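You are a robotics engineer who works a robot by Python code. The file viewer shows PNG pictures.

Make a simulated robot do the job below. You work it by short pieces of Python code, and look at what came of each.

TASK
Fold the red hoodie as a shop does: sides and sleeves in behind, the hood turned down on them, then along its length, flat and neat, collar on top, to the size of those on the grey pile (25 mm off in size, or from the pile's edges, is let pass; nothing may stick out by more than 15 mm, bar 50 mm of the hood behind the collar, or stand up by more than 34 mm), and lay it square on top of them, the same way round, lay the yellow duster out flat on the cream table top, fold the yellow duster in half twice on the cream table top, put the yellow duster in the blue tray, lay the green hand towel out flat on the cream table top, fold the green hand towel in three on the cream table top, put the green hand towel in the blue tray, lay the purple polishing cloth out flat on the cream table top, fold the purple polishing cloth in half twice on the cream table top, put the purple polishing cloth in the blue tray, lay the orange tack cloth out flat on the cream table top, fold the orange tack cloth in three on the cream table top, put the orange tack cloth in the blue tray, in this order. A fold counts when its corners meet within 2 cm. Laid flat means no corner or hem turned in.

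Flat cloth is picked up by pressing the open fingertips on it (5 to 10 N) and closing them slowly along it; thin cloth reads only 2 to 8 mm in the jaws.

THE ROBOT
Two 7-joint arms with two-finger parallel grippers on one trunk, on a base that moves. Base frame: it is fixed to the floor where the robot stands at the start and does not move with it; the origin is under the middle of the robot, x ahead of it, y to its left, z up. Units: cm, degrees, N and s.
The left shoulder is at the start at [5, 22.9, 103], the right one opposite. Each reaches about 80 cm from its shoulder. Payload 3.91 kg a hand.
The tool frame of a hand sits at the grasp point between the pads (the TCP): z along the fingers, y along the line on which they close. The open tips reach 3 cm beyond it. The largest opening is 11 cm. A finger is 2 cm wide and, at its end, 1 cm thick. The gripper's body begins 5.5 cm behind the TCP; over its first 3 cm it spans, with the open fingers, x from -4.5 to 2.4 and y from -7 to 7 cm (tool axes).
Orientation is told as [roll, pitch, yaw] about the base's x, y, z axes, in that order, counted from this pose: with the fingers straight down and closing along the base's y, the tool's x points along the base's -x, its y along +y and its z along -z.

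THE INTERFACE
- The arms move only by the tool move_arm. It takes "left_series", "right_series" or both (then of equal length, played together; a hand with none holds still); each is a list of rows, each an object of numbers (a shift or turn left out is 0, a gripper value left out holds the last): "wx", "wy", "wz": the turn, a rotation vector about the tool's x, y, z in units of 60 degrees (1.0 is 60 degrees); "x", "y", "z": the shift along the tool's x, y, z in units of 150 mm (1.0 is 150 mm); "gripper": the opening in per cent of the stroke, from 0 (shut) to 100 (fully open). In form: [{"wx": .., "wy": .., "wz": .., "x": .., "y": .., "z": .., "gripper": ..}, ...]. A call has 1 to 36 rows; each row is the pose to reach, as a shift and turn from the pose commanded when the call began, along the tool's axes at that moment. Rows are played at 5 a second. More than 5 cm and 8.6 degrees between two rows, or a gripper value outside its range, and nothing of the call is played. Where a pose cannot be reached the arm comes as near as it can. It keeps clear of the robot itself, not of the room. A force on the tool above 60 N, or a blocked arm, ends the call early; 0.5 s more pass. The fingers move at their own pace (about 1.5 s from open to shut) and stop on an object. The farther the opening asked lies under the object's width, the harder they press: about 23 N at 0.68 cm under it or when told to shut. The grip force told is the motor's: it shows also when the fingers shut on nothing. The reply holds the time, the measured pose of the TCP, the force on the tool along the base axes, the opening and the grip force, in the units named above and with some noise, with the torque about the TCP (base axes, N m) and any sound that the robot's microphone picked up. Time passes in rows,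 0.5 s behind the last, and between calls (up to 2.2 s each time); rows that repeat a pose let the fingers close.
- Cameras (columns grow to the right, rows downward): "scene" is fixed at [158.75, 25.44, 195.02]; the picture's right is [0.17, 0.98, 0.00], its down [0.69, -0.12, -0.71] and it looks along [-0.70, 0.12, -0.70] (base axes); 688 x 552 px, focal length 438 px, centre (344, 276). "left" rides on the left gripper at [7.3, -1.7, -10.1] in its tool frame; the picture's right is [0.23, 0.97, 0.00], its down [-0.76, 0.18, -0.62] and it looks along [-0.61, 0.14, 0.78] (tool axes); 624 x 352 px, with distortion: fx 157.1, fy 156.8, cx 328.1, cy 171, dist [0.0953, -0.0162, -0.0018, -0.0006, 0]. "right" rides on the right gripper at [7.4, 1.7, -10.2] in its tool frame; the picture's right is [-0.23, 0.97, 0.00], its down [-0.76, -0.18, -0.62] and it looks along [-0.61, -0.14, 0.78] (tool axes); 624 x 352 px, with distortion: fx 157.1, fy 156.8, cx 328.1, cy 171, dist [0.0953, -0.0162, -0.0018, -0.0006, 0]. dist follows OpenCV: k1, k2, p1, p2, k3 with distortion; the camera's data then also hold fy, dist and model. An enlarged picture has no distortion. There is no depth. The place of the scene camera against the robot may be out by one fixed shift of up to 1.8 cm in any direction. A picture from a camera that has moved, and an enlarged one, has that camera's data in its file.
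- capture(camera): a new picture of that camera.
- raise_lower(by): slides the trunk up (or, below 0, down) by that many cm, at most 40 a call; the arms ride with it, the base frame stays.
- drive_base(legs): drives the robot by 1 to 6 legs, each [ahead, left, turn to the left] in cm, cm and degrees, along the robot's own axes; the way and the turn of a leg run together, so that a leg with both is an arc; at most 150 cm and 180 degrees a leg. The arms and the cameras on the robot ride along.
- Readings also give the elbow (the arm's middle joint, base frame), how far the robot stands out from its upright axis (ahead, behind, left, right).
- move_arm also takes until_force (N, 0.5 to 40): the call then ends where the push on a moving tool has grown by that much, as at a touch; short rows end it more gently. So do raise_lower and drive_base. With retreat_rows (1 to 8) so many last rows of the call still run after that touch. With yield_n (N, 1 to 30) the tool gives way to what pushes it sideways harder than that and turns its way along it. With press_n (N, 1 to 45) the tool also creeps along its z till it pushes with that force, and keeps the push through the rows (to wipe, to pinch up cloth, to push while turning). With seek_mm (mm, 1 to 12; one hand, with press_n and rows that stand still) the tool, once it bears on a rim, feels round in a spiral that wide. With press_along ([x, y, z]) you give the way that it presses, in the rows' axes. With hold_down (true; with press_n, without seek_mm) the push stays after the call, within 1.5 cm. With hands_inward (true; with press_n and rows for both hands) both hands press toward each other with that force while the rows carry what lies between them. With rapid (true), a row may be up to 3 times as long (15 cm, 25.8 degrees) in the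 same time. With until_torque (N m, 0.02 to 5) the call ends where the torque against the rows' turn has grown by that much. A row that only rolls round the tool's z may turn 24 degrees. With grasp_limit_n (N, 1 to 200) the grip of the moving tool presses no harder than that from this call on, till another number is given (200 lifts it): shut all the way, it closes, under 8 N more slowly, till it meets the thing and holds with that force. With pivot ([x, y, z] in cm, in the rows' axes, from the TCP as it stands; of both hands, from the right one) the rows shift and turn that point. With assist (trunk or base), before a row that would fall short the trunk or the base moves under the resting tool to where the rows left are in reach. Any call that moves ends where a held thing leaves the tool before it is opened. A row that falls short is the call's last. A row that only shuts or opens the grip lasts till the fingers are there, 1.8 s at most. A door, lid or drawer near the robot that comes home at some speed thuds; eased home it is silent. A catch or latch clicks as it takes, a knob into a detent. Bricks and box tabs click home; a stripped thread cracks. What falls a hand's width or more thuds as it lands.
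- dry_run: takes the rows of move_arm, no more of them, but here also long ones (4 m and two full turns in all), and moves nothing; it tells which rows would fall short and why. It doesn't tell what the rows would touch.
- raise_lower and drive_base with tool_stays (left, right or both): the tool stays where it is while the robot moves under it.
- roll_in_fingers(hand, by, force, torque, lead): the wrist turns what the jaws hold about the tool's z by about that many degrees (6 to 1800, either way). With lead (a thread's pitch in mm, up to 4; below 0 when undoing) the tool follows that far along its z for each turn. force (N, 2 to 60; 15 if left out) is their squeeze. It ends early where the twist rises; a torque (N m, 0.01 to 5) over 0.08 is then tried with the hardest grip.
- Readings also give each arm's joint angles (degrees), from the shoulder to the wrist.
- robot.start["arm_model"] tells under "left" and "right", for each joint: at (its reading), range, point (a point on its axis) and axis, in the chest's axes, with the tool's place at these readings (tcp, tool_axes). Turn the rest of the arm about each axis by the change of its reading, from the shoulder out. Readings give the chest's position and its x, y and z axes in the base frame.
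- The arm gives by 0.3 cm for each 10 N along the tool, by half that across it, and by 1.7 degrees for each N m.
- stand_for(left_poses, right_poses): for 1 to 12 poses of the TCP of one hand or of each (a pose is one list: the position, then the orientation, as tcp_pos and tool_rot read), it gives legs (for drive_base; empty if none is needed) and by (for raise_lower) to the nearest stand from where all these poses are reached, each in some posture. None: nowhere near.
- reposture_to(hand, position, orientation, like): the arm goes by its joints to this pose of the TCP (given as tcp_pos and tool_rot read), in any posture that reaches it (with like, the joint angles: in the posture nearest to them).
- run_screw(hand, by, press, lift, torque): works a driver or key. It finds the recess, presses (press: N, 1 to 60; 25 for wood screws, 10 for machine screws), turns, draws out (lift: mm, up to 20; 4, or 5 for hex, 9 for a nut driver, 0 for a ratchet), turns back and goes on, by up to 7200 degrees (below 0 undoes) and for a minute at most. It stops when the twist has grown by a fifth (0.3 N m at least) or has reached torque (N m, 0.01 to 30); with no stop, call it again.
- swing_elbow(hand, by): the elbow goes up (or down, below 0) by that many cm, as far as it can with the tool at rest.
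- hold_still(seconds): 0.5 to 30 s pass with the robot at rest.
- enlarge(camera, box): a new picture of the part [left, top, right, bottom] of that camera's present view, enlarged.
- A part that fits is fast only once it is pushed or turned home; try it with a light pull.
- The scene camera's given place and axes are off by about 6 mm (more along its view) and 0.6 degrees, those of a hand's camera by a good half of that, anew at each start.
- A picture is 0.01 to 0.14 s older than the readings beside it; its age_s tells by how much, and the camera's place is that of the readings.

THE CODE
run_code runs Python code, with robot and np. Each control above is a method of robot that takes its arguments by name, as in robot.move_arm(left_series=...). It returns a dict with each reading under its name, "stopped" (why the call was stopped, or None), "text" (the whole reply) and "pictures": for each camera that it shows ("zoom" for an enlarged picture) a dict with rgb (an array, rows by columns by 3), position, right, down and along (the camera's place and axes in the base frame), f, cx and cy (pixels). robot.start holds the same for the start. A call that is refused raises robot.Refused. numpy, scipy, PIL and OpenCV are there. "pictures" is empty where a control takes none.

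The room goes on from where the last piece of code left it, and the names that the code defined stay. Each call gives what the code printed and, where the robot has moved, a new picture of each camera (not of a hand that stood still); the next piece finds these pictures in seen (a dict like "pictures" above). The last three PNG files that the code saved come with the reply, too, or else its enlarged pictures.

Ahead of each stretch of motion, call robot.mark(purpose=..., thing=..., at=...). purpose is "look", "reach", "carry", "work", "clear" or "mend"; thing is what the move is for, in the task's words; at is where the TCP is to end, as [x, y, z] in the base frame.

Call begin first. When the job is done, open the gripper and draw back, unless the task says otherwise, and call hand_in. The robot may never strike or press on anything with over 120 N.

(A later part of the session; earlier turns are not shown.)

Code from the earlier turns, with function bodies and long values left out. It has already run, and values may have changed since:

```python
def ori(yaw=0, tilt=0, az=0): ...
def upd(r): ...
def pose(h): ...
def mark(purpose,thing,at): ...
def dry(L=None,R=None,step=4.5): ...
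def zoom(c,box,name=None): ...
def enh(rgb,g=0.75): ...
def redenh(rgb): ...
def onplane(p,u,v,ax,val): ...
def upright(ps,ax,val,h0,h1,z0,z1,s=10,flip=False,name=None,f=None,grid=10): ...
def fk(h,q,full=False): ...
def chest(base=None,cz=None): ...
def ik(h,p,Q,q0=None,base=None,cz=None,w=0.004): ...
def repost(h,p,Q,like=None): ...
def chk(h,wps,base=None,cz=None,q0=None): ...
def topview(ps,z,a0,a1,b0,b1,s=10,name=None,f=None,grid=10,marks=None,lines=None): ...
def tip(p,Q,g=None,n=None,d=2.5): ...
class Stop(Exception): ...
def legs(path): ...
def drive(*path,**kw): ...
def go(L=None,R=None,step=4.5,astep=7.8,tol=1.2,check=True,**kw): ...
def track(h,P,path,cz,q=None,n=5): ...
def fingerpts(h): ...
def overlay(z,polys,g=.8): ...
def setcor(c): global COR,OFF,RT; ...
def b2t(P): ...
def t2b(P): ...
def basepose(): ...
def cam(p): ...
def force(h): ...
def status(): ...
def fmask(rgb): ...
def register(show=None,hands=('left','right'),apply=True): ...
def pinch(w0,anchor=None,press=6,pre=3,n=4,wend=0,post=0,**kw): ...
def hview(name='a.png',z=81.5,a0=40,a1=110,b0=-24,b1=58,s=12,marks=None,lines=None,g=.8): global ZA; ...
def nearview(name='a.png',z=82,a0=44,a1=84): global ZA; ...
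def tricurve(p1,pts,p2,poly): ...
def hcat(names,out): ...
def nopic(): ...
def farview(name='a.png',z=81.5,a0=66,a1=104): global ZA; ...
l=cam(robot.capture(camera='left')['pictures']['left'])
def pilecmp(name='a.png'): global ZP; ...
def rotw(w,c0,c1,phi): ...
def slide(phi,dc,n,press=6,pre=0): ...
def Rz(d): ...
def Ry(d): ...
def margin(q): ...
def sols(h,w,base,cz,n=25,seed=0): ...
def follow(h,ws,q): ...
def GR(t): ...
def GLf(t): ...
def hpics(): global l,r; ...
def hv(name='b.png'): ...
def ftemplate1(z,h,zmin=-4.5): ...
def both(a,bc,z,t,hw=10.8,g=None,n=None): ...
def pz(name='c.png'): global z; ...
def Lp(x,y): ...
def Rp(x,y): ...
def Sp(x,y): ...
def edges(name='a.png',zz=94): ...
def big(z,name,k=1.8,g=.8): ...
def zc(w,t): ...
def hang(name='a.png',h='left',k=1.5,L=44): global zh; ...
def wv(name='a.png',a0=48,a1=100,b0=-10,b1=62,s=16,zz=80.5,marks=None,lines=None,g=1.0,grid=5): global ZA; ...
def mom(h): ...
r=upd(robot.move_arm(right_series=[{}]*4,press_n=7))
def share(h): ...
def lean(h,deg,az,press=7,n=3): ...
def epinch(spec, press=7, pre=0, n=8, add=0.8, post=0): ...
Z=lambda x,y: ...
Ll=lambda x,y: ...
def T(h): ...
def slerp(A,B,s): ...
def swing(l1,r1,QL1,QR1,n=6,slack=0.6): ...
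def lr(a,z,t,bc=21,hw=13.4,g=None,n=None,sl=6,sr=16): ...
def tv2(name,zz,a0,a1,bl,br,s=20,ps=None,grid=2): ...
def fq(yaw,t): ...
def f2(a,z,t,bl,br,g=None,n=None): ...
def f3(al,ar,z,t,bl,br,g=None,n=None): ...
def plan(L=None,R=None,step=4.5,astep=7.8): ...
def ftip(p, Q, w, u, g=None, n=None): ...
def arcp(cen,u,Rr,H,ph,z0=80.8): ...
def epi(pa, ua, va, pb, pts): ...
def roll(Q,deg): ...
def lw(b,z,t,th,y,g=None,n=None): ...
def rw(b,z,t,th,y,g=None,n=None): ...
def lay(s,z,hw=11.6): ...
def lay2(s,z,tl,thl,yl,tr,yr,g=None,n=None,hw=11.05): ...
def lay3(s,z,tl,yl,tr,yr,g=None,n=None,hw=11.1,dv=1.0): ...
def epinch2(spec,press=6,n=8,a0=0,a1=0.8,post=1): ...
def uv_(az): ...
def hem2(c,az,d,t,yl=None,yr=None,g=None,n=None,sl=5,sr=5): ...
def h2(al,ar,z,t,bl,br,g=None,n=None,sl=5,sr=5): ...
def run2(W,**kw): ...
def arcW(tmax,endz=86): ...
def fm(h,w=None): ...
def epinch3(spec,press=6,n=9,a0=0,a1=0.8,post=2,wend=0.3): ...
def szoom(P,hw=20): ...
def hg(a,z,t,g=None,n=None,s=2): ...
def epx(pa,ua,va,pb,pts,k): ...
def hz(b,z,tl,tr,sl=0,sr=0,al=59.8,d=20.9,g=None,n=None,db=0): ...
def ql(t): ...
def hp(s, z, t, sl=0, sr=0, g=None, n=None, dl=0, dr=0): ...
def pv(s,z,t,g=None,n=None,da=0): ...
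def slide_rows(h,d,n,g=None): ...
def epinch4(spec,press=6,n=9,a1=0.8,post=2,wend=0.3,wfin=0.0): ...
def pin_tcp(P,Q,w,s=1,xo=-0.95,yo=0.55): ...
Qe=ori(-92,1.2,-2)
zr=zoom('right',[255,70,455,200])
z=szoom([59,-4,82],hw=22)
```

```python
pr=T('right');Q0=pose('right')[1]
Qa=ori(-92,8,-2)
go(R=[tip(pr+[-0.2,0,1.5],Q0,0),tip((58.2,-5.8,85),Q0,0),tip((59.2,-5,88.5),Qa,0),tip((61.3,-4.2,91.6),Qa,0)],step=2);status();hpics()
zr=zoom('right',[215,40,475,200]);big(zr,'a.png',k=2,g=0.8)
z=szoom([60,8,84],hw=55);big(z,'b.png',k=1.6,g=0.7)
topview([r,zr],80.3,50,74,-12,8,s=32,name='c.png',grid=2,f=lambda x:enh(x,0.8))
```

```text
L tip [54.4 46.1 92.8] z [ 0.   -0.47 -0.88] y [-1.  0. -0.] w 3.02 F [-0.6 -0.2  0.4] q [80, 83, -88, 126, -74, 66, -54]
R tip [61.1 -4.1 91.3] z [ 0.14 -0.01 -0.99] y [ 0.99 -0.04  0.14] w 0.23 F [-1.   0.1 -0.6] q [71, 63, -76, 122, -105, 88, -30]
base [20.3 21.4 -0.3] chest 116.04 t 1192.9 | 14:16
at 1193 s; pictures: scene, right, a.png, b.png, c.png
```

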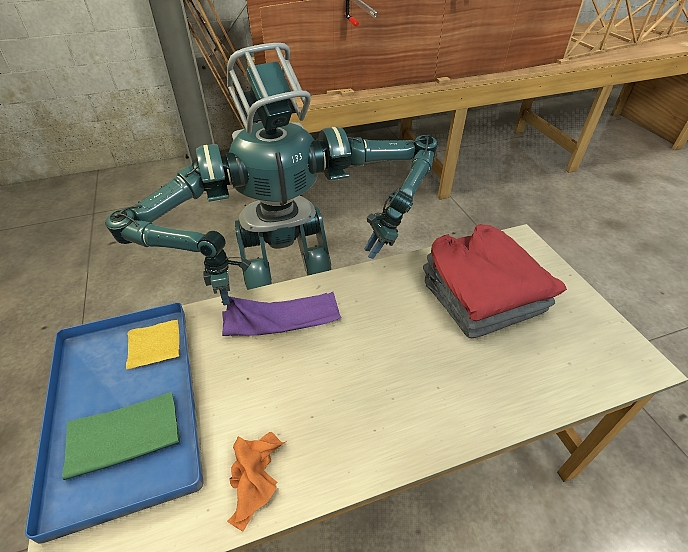

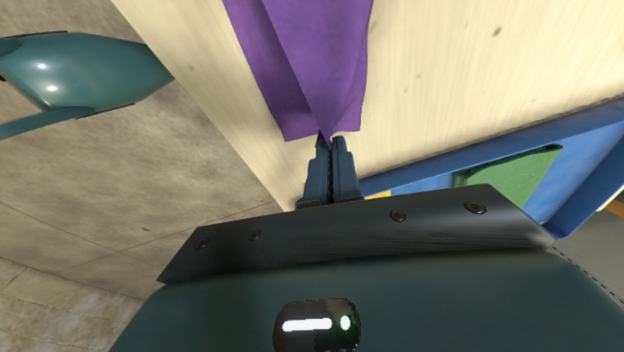

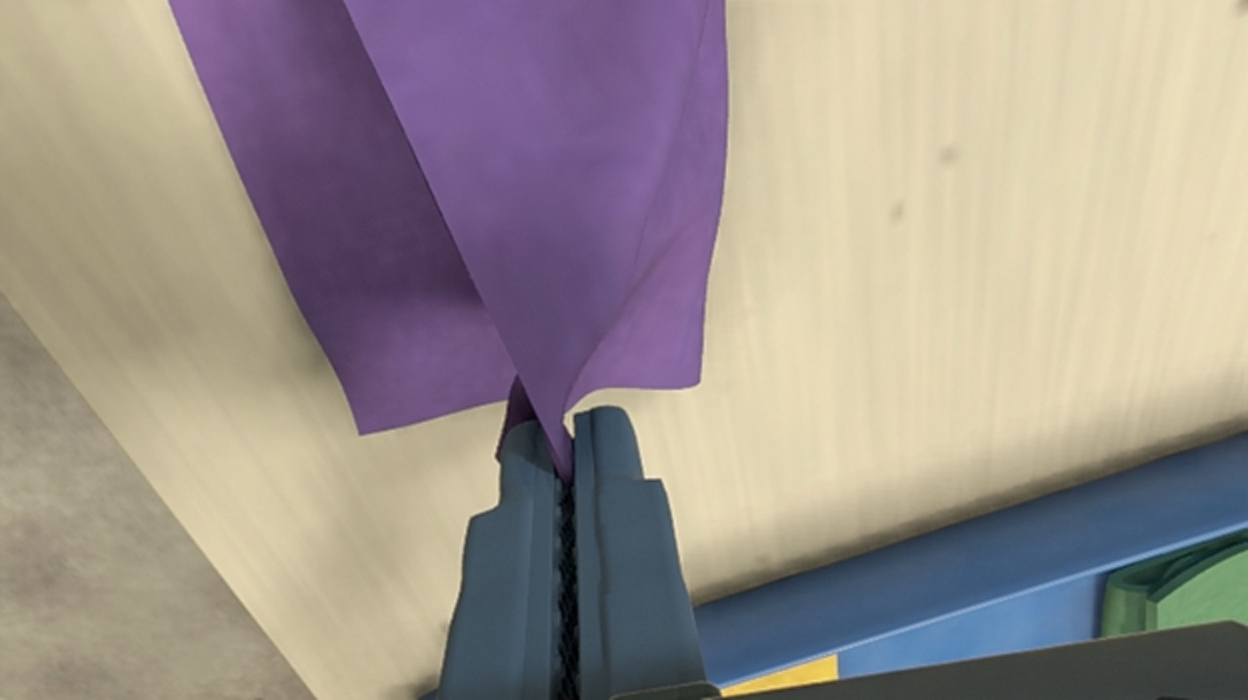

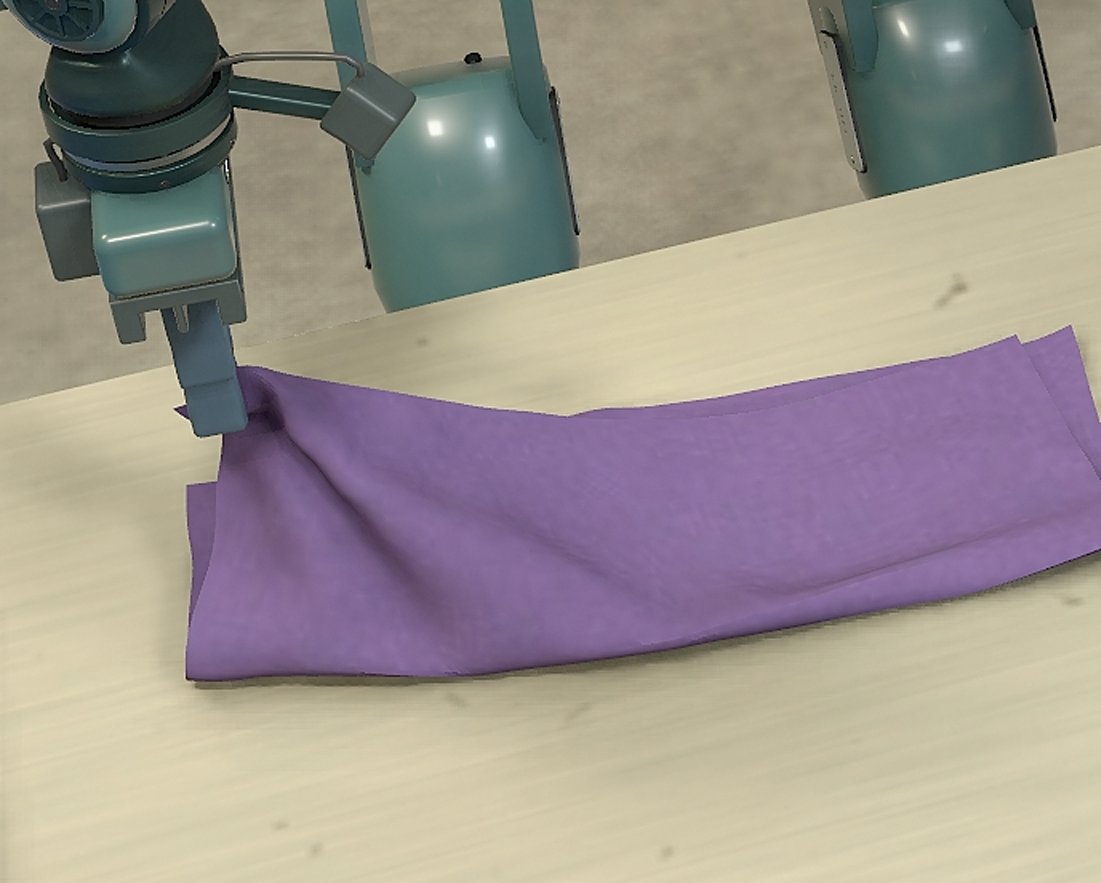

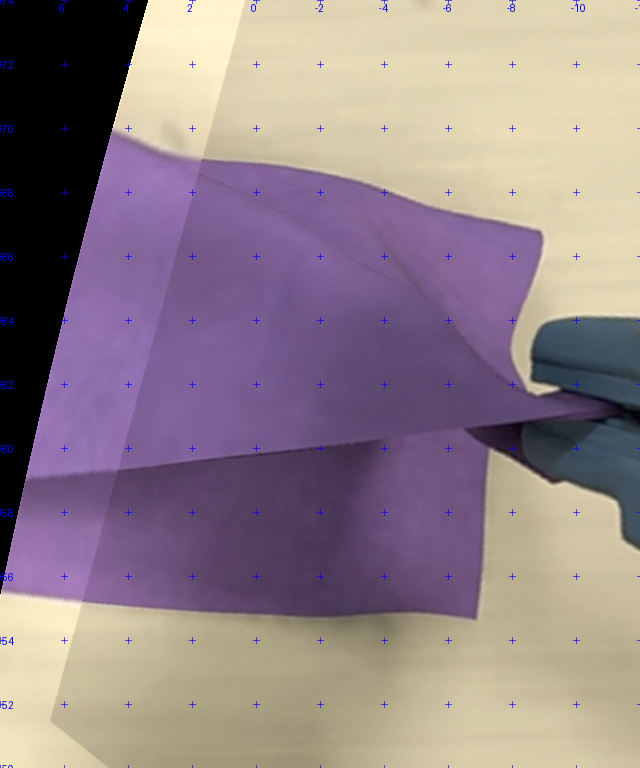

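```python
Qb=ori(-92,14,-2)
go(R=[tip((58.8,-4.6,88.8),Qa,0),tip((57.0,-5.2,85.3),Qb,0),tip((56.4,-5.7,82.4),Qb,0)],step=1.6);status();hpics()
zr=zoom('right',[235,60,475,200]);big(zr,'a.png',k=2,g=0.8)
_=wv('b.png',46,80,-14,42,s=22,zz=80.4,g=0.7,grid=5)
topview([r,zr],80.3,50,72,-12,6,s=34,name='c.png',grid=1,marks=[p[:2] for p in fm('right')],f=lambda x:enh(x,0.8))
```

```text
L tip [54.4 46.1 92.8] z [ 0.   -0.47 -0.88] y [-1.  0. -0.] w 3.02 F [ 0.7 -0.1 -0.3] q [80, 83, -88, 126, -74, 66, -54]
R tip [56.7 -5.8 82.3] z [ 0.24 -0.01 -0.97] y [ 0.97 -0.03  0.24] w 0.23 F [-0.8 -0.9 -0.1] q [57, 71, -83, 130, -127, 73, -24]
base [20.3 21.4 -0.3] chest 116.05 t 1195.4 | 14:17
at 1196 s; pictures: scene, right, a.png, b.png, c.png
```

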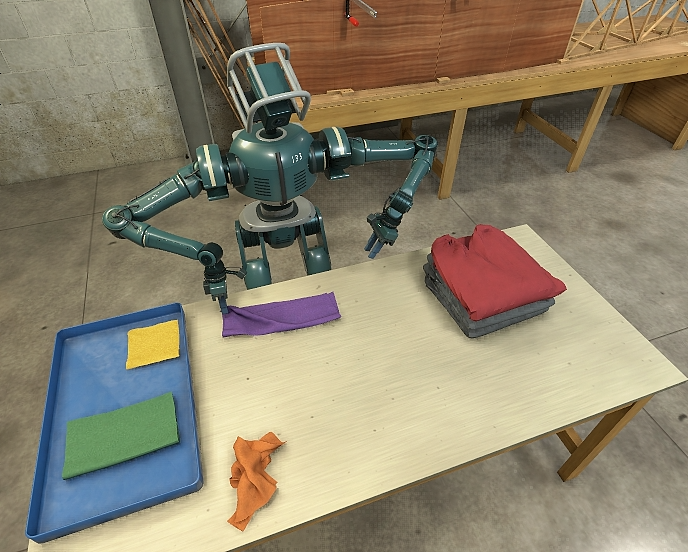

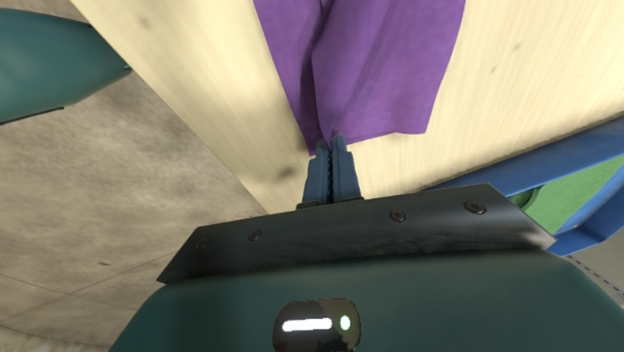

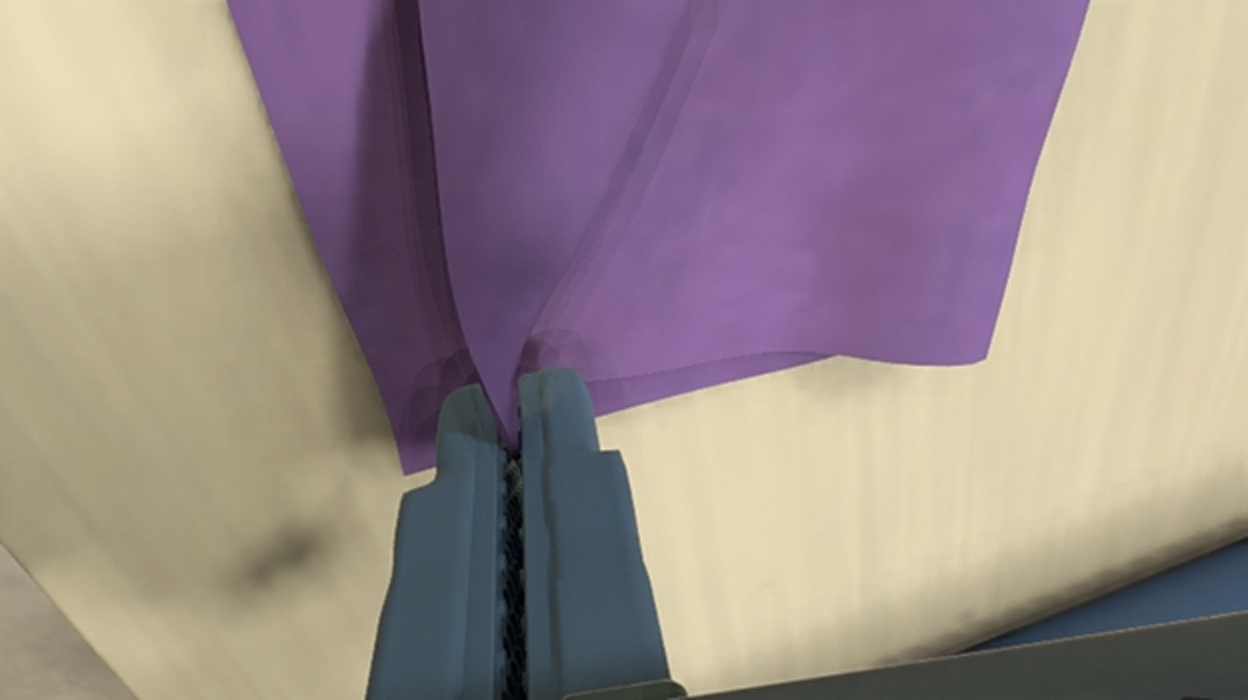

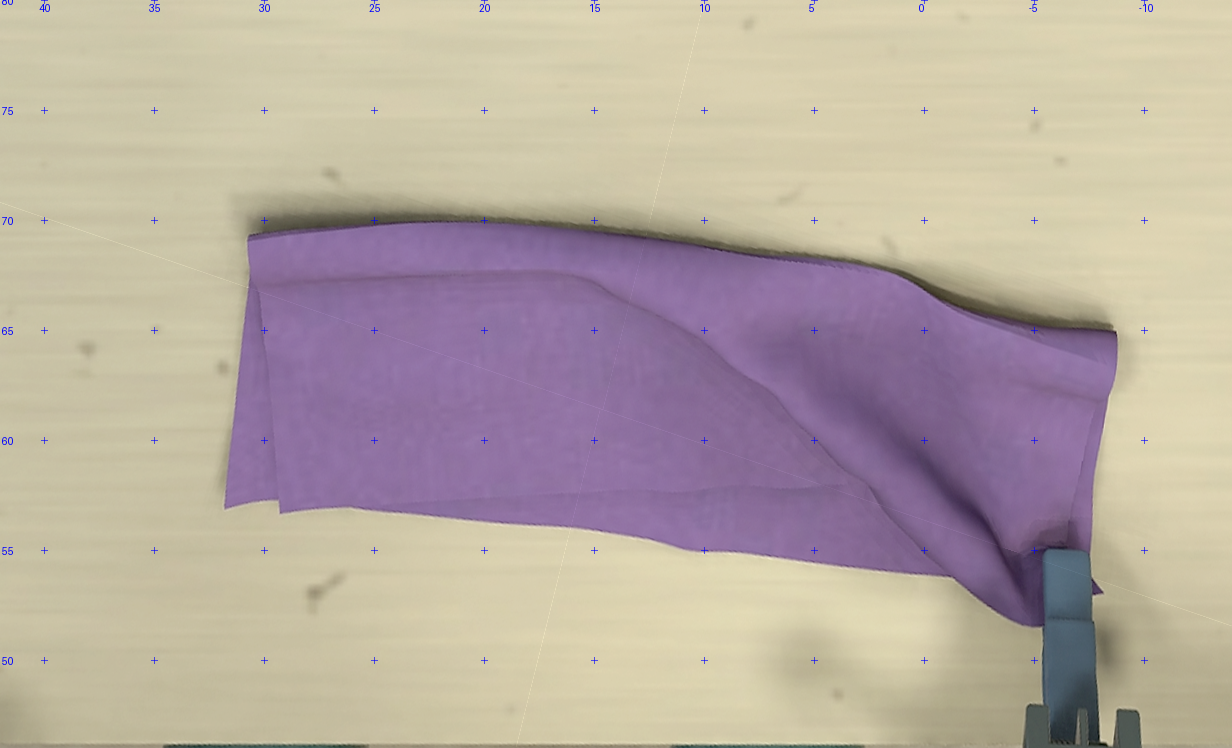

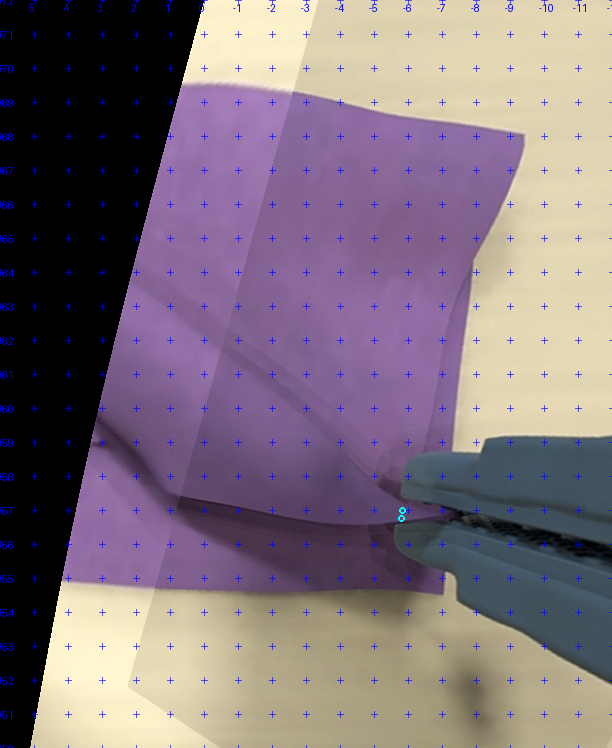

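```python
mark('mend','purple polishing cloth',[58.6,28.5,84])
Ql=ori(5,0.9,-85)
L=[tip((57,38,90),ori(50,14,-90),3),tip((58.6,28.5,83.5),Ql,3.0)]
print(dry(L=L)['text'][:200])
go(L=L);status();hpics()
zl=zoom('left',[235,60,435,190])
topview([l,zl],80.3,53,68,22,36,s=48,name='c.png',grid=1,marks=[p[:2] for p in fm('left')],f=lambda x:enh(x,0.8));print(fm('left'))
```

```text
dry 12 rows: every row is in reach
every row is in reach
L tip [58.7 28.5 83.6] z [ 0.   -0.01 -1.  ] y [-0.08  1.   -0.01] w 3.02 F [0.1 0.6 0.3] q [80, 30, -100, 111, -104, 79, -92]
R tip [56.7 -5.8 82.4] z [ 0.24 -0.01 -0.97] y [ 0.97 -0.03  0.24] w 0.23 F [-0.  -0.1  0.4] q [57, 71, -83, 130, -127, 73, -24]
base [20.3 21.4 -0.3] chest 116.02 t 1198.5 | 14:17
[array([58.79441878, 27.02047737, 83.13137986]), array([58.54402283, 30.02978358, 83.08921414])]
at 1199 s; pictures: scene, left, c.png
```

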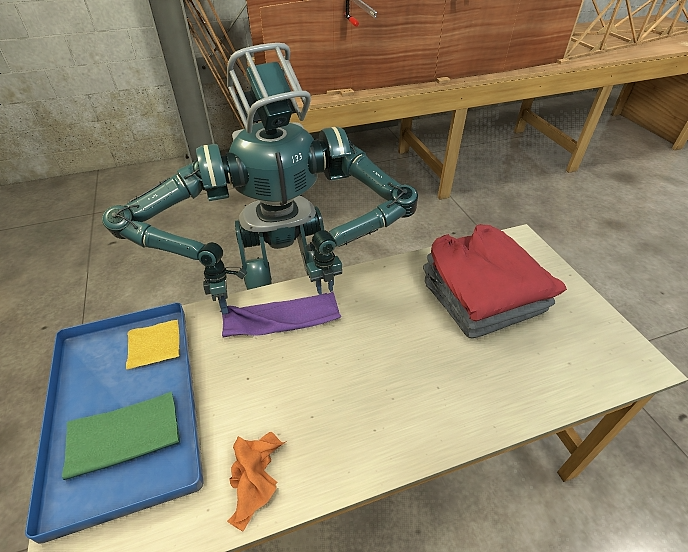

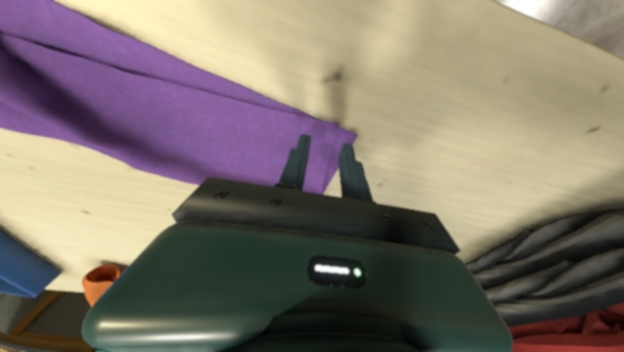

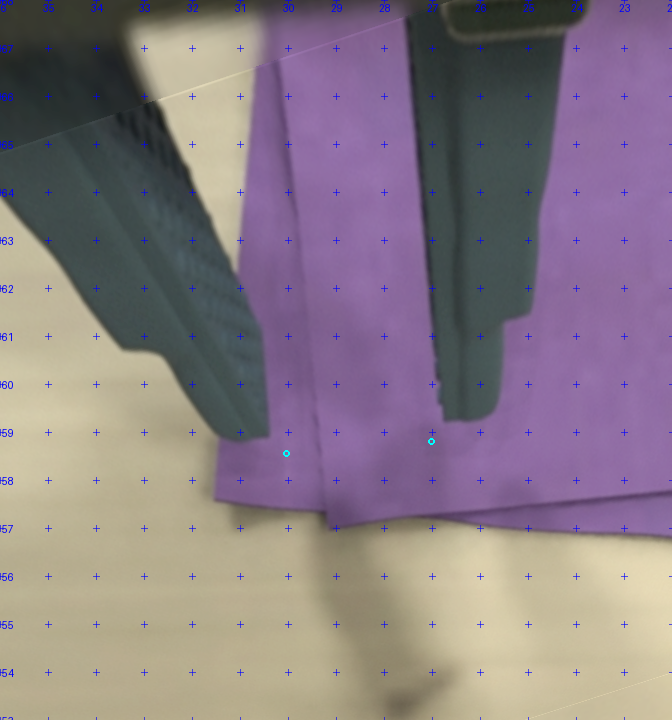

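```python
go(L=[tip((58.55,28.15,81.1),Ql,3.0)],step=1.2)
r_=upd(robot.move_arm(left_series=[{}]*4,press_n=9));status();print(share('left'),fm('left'));hpics()
zl=zoom('left',[275,90,395,180])
topview([l,zl],80.3,54,64,23,34,s=55,name='c.png',grid=1,marks=[p[:2] for p in fm('left')],f=lambda x:enh(x,0.8))
```

```text
L tip [58.4 28.  80.8] z [ 0.   -0.01 -1.  ] y [-0.09  1.   -0.01] w 3.02 F [-0.8  1.2 10. ] q [77, 28, -101, 108, -107, 77, -92]
R tip [56.7 -5.9 82.3] z [ 0.24 -0.01 -0.97] y [ 0.97 -0.03  0.24] w 0.23 F [-0.2 -0.2  0.7] q [57, 71, -83, 130, -127, 72, -24]
base [20.3 21.4 -0.3] chest 116.03 t 1200.5 | 14:17
(array([-0.25,  0.84, -0.01]), 10.0) [array([58.58353361, 26.53606598, 80.31139347]), array([58.30695966, 29.54307927, 80.26922794])]
at 1201 s; pictures: scene, left, c.png
```

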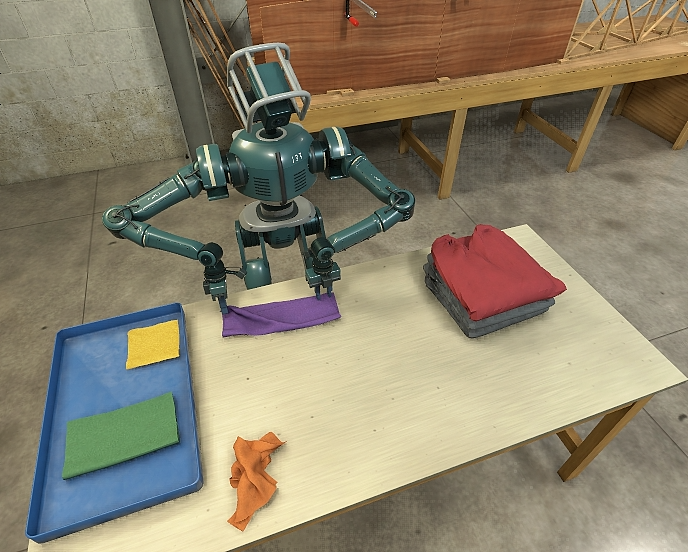

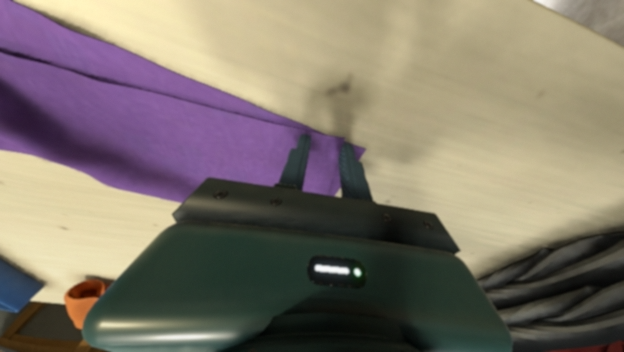

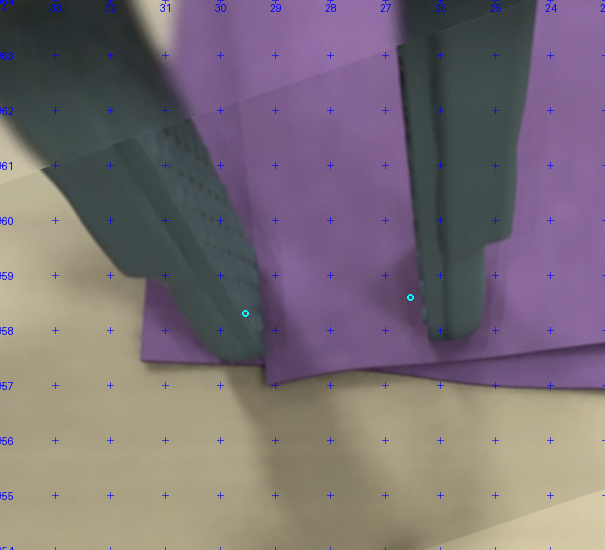

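```python
pl=T('left')
go(L=[tip(pl+[0,0.1,0.7],Ql,3.0,1),tip(pl+[0,0.5,0.6],Ql,3.0,1),tip(pl+[0,0.5,0.2],Ql,3.0,1)],step=1.2)
r_=upd(robot.move_arm(left_series=[{}]*4,press_n=9));status();print(share('left'),fm('left'));hpics()
zl=zoom('left',[275,90,395,180])
topview([l,zl],80.3,54,64,23,34,s=55,name='c.png',grid=1,marks=[p[:2] for p in fm('left')],f=lambda x:enh(x,0.8))
```

```text
L tip [58.6 28.6 80.7] z [-0.01 -0.02 -1.  ] y [-0.08  1.   -0.02] w 3.0 F [-1.   1.5  9.6] q [77, 29, -101, 108, -106, 76, -93]
R tip [56.7 -5.8 82.3] z [ 0.24 -0.01 -0.97] y [ 0.97 -0.03  0.24] w 0.23 F [ 0.5 -0.9 -0.1] q [57, 71, -83, 130, -127, 72, -24]
base [20.3 21.4 -0.3] chest 116.11 t 1202.5 | 14:18
(array([ 0.35, -0.31,  0.  ]), 9.6) [array([58.71308523, 27.12516169, 80.19214391]), array([58.46386789, 30.11413202, 80.12931818])]
at 1203 s; pictures: scene, left, c.png
```

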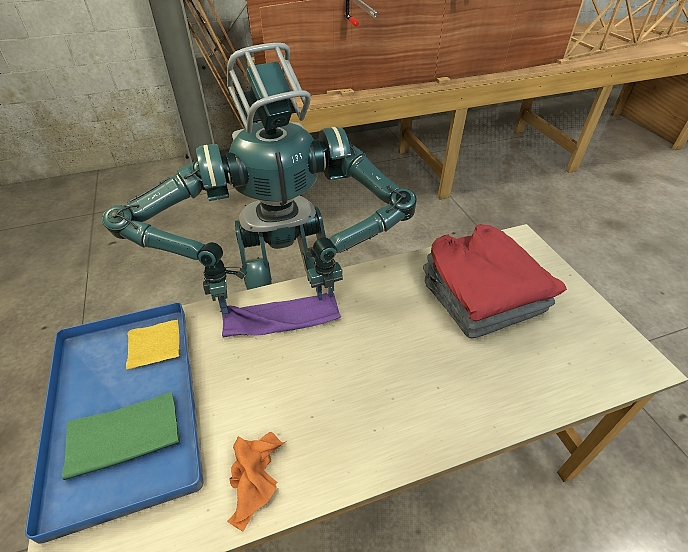

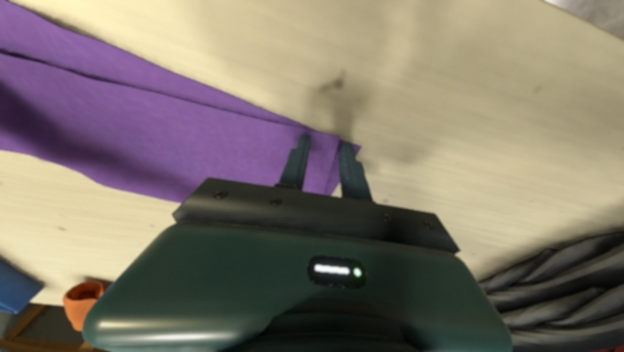

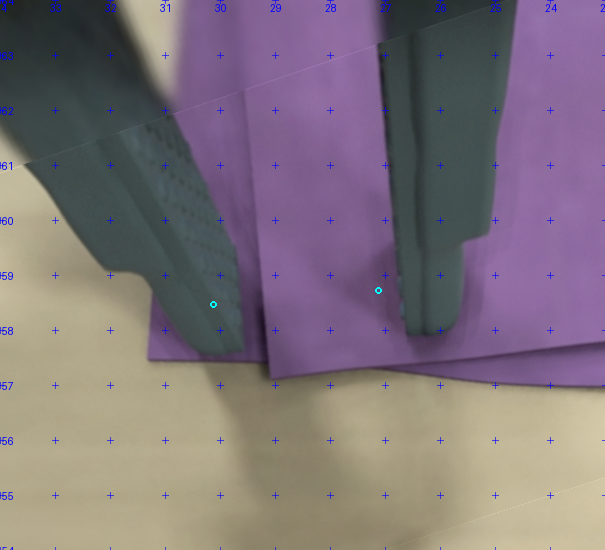

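```python
r_=epinch3({'left':(3.0,[0.08,-1,0])},press=9,n=8,a0=-0.35,a1=1.4,post=2,wend=0.25);status();print(share('left'));hpics()
zl=zoom('left',[255,80,415,190]);big(zl,'a.png',k=2,g=0.8)
```

```text
L tip [58.7 27.3 80.8] z [-0.   -0.04 -1.  ] y [-0.08  1.   -0.04] w 0.22 F [-0.4  2.6  9.6] q [76, 28, -101, 107, -106, 75, -93]
R tip [56.7 -5.8 82.4] z [ 0.24 -0.01 -0.97] y [ 0.97 -0.03  0.24] w 0.23 F [0.5 0.2 0.1] q [57, 71, -83, 130, -127, 73, -24]
base [20.3 21.4 -0.3] chest 116.11 t 1204.9 | 14:18
(array([ 0.32,  0.04, -0.  ]), 9.7)
at 1205 s; pictures: scene, left, a.png
```

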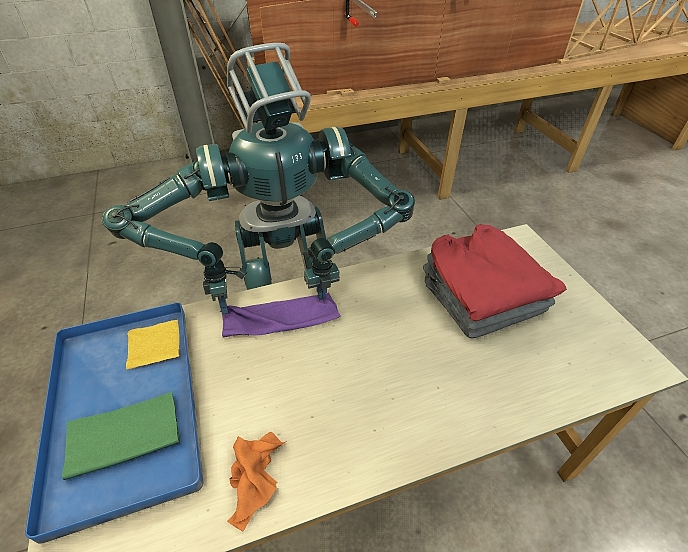

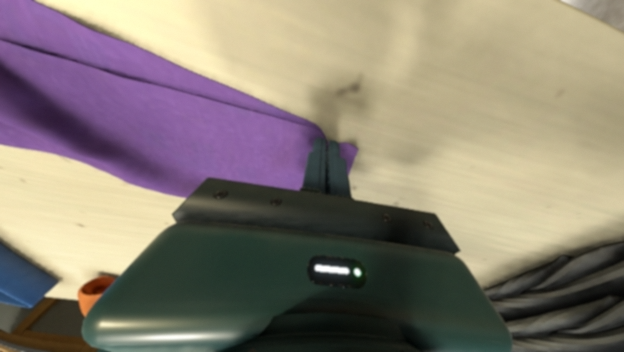

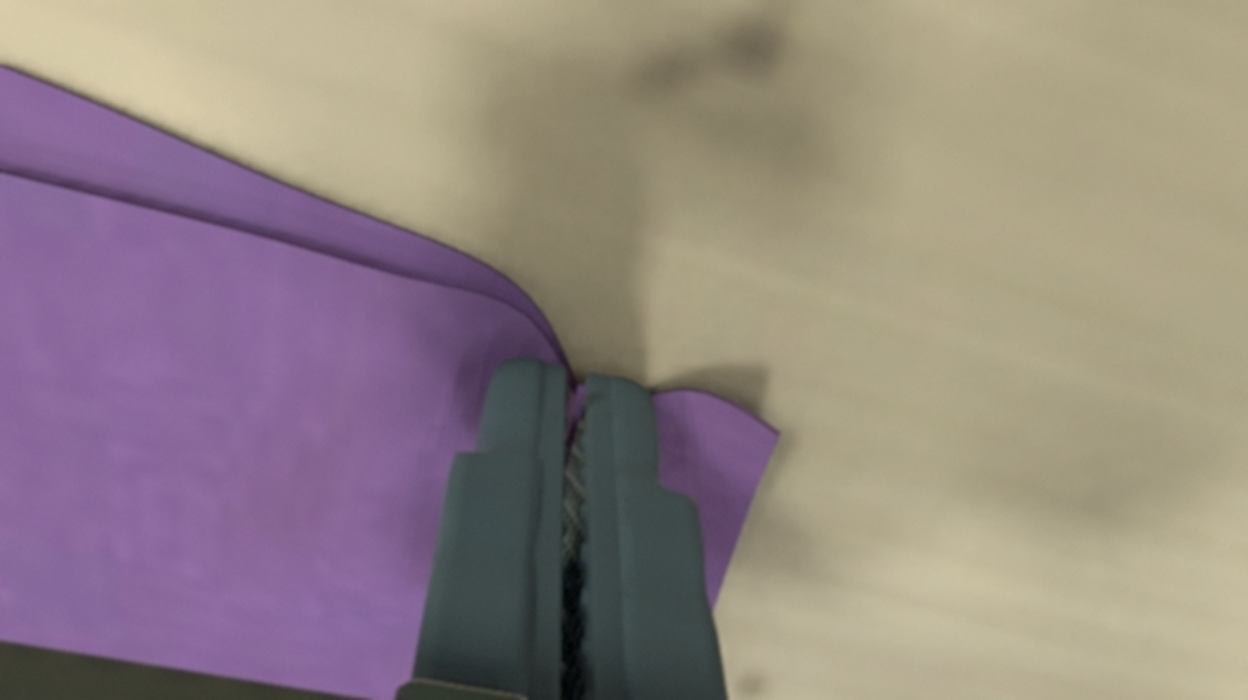

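```python
pl=T('left');QL=pose('left')[1];pr=T('right');QR=pose('right')[1]
go(L=[tip(pl+[0.2,0.6,1.5],QL,0),tip(pl+[0.5,1.6,3.6],QL,0)],R=[tip(pr+[0.4,0,1.8],QR,0)],step=1.3);status();hpics()
zl=zoom('left',[235,70,435,200]);big(zl,'a.png',k=2,g=0.8)
z=szoom([62,12,82],hw=55);big(z,'b.png',k=1.6,g=0.7)
```

```text
L tip [59.4 28.8 84. ] z [-0.01 -0.04 -1.  ] y [-0.08  1.   -0.04] w 0.22 F [ 0.2 -0.4 -0.1] q [80, 31, -98, 110, -102, 78, -95]
R tip [57.  -5.8 84.1] z [ 0.24 -0.01 -0.97] y [ 0.97 -0.03  0.24] w 0.23 F [0.3 0.1 0.4] q [59, 72, -81, 132, -124, 75, -25]
base [20.3 21.4 -0.3] chest 116.07 t 1206.1 | 14:18
at 1206 s; pictures: scene, right, left, a.png, b.png
```

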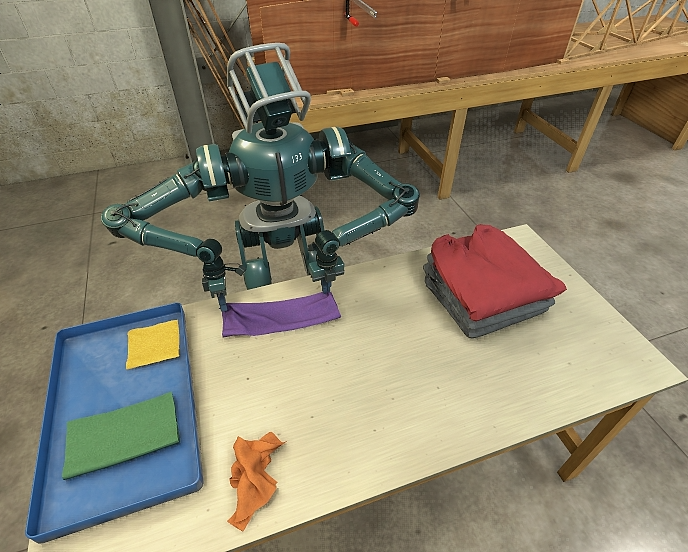

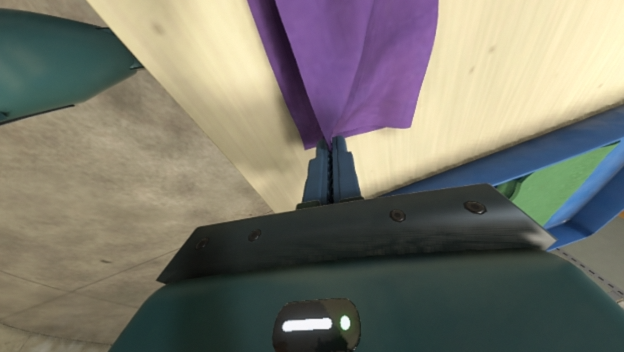

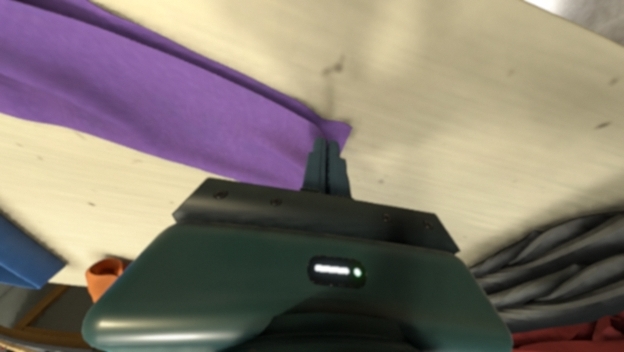

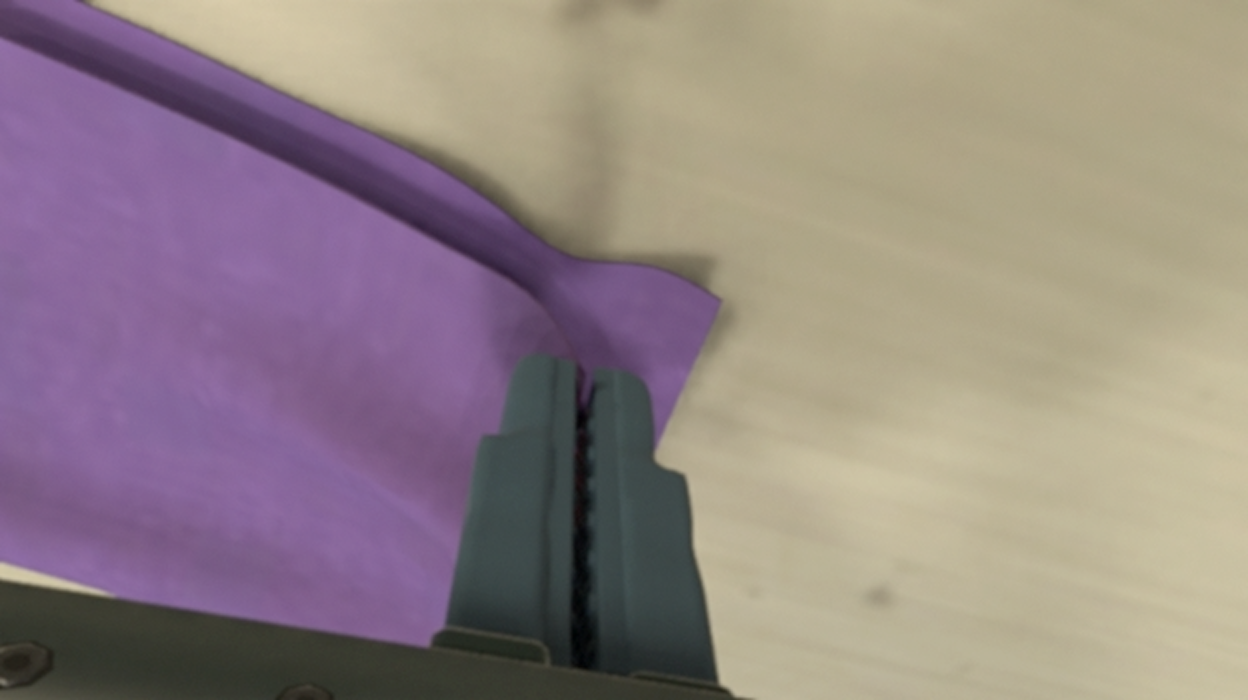

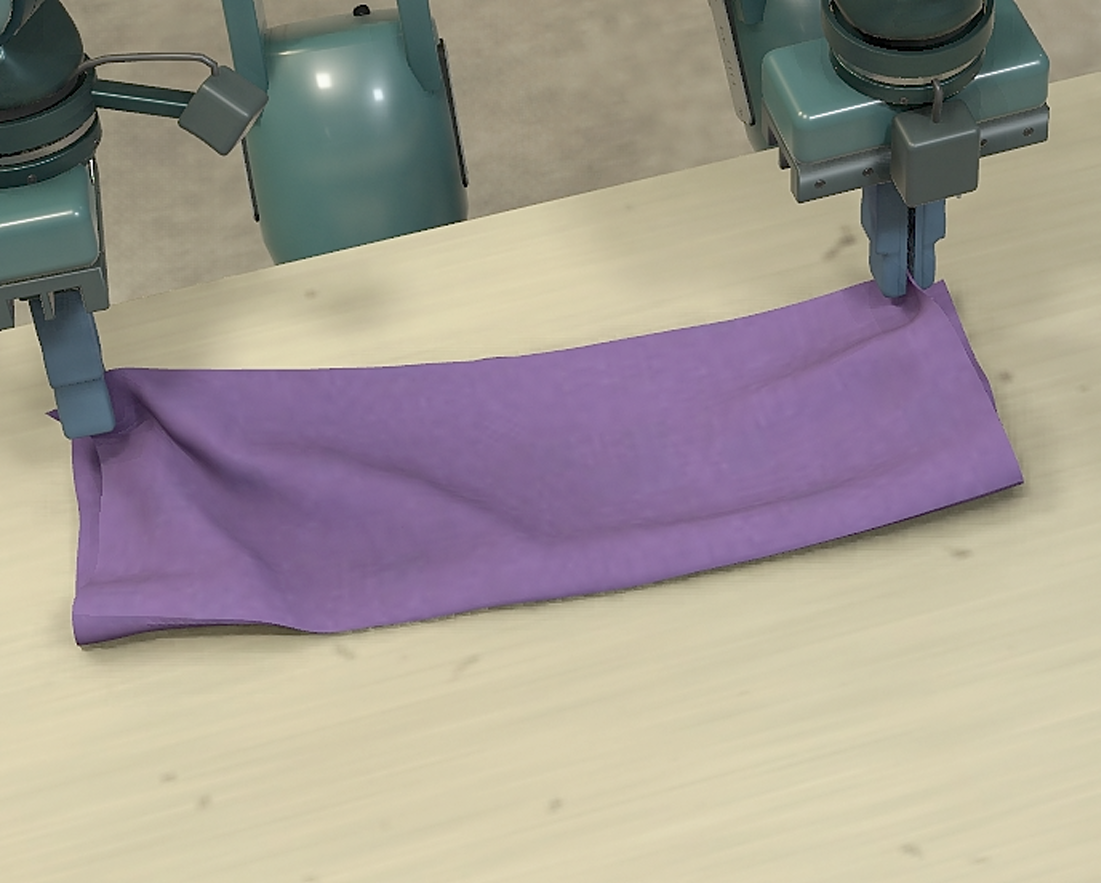

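```python
QL2=Ry(-10)@ori(0,6,-90);print(QL2[:,2])
go(L=[tip((60.3,29.6,86.6),slerp(QL,QL2,.5),0),tip((62.2,29.9,89.2),QL2,0)],R=[tip((57.7,-5.9,86.5),QR,0),tip((59.3,-5.9,89.1),QR,0)],step=1.3);status();hpics()
zl=zoom('left',[215,50,455,200]);zr=zoom('right',[215,50,455,200])
tv2('a.png',80.3,51,74,(20,36),(-12,4),s=36,ps=(zl,zr),grid=1)
z=szoom([62,12,84],hw=55);big(z,'b.png',k=1.6,g=0.7)
```

```text
[ 0.17269691 -0.10452846 -0.97941287]
L tip [62.1 29.9 89.2] z [ 0.18 -0.11 -0.98] y [ 0.01  0.99 -0.11] w 0.22 F [-0.  -0.1  0.4] q [85, 37, -96, 117, -107, 77, -98]
R tip [59.3 -5.8 89.2] z [ 0.24 -0.01 -0.97] y [ 0.97 -0.03  0.24] w 0.23 F [-0.1  0.4  0.2] q [68, 71, -79, 130, -114, 81, -28]
base [20.3 21.4 -0.3] chest 116.0 t 1207.9 | 14:19
at 1208 s; pictures: scene, right, left, a.png, b.png
```

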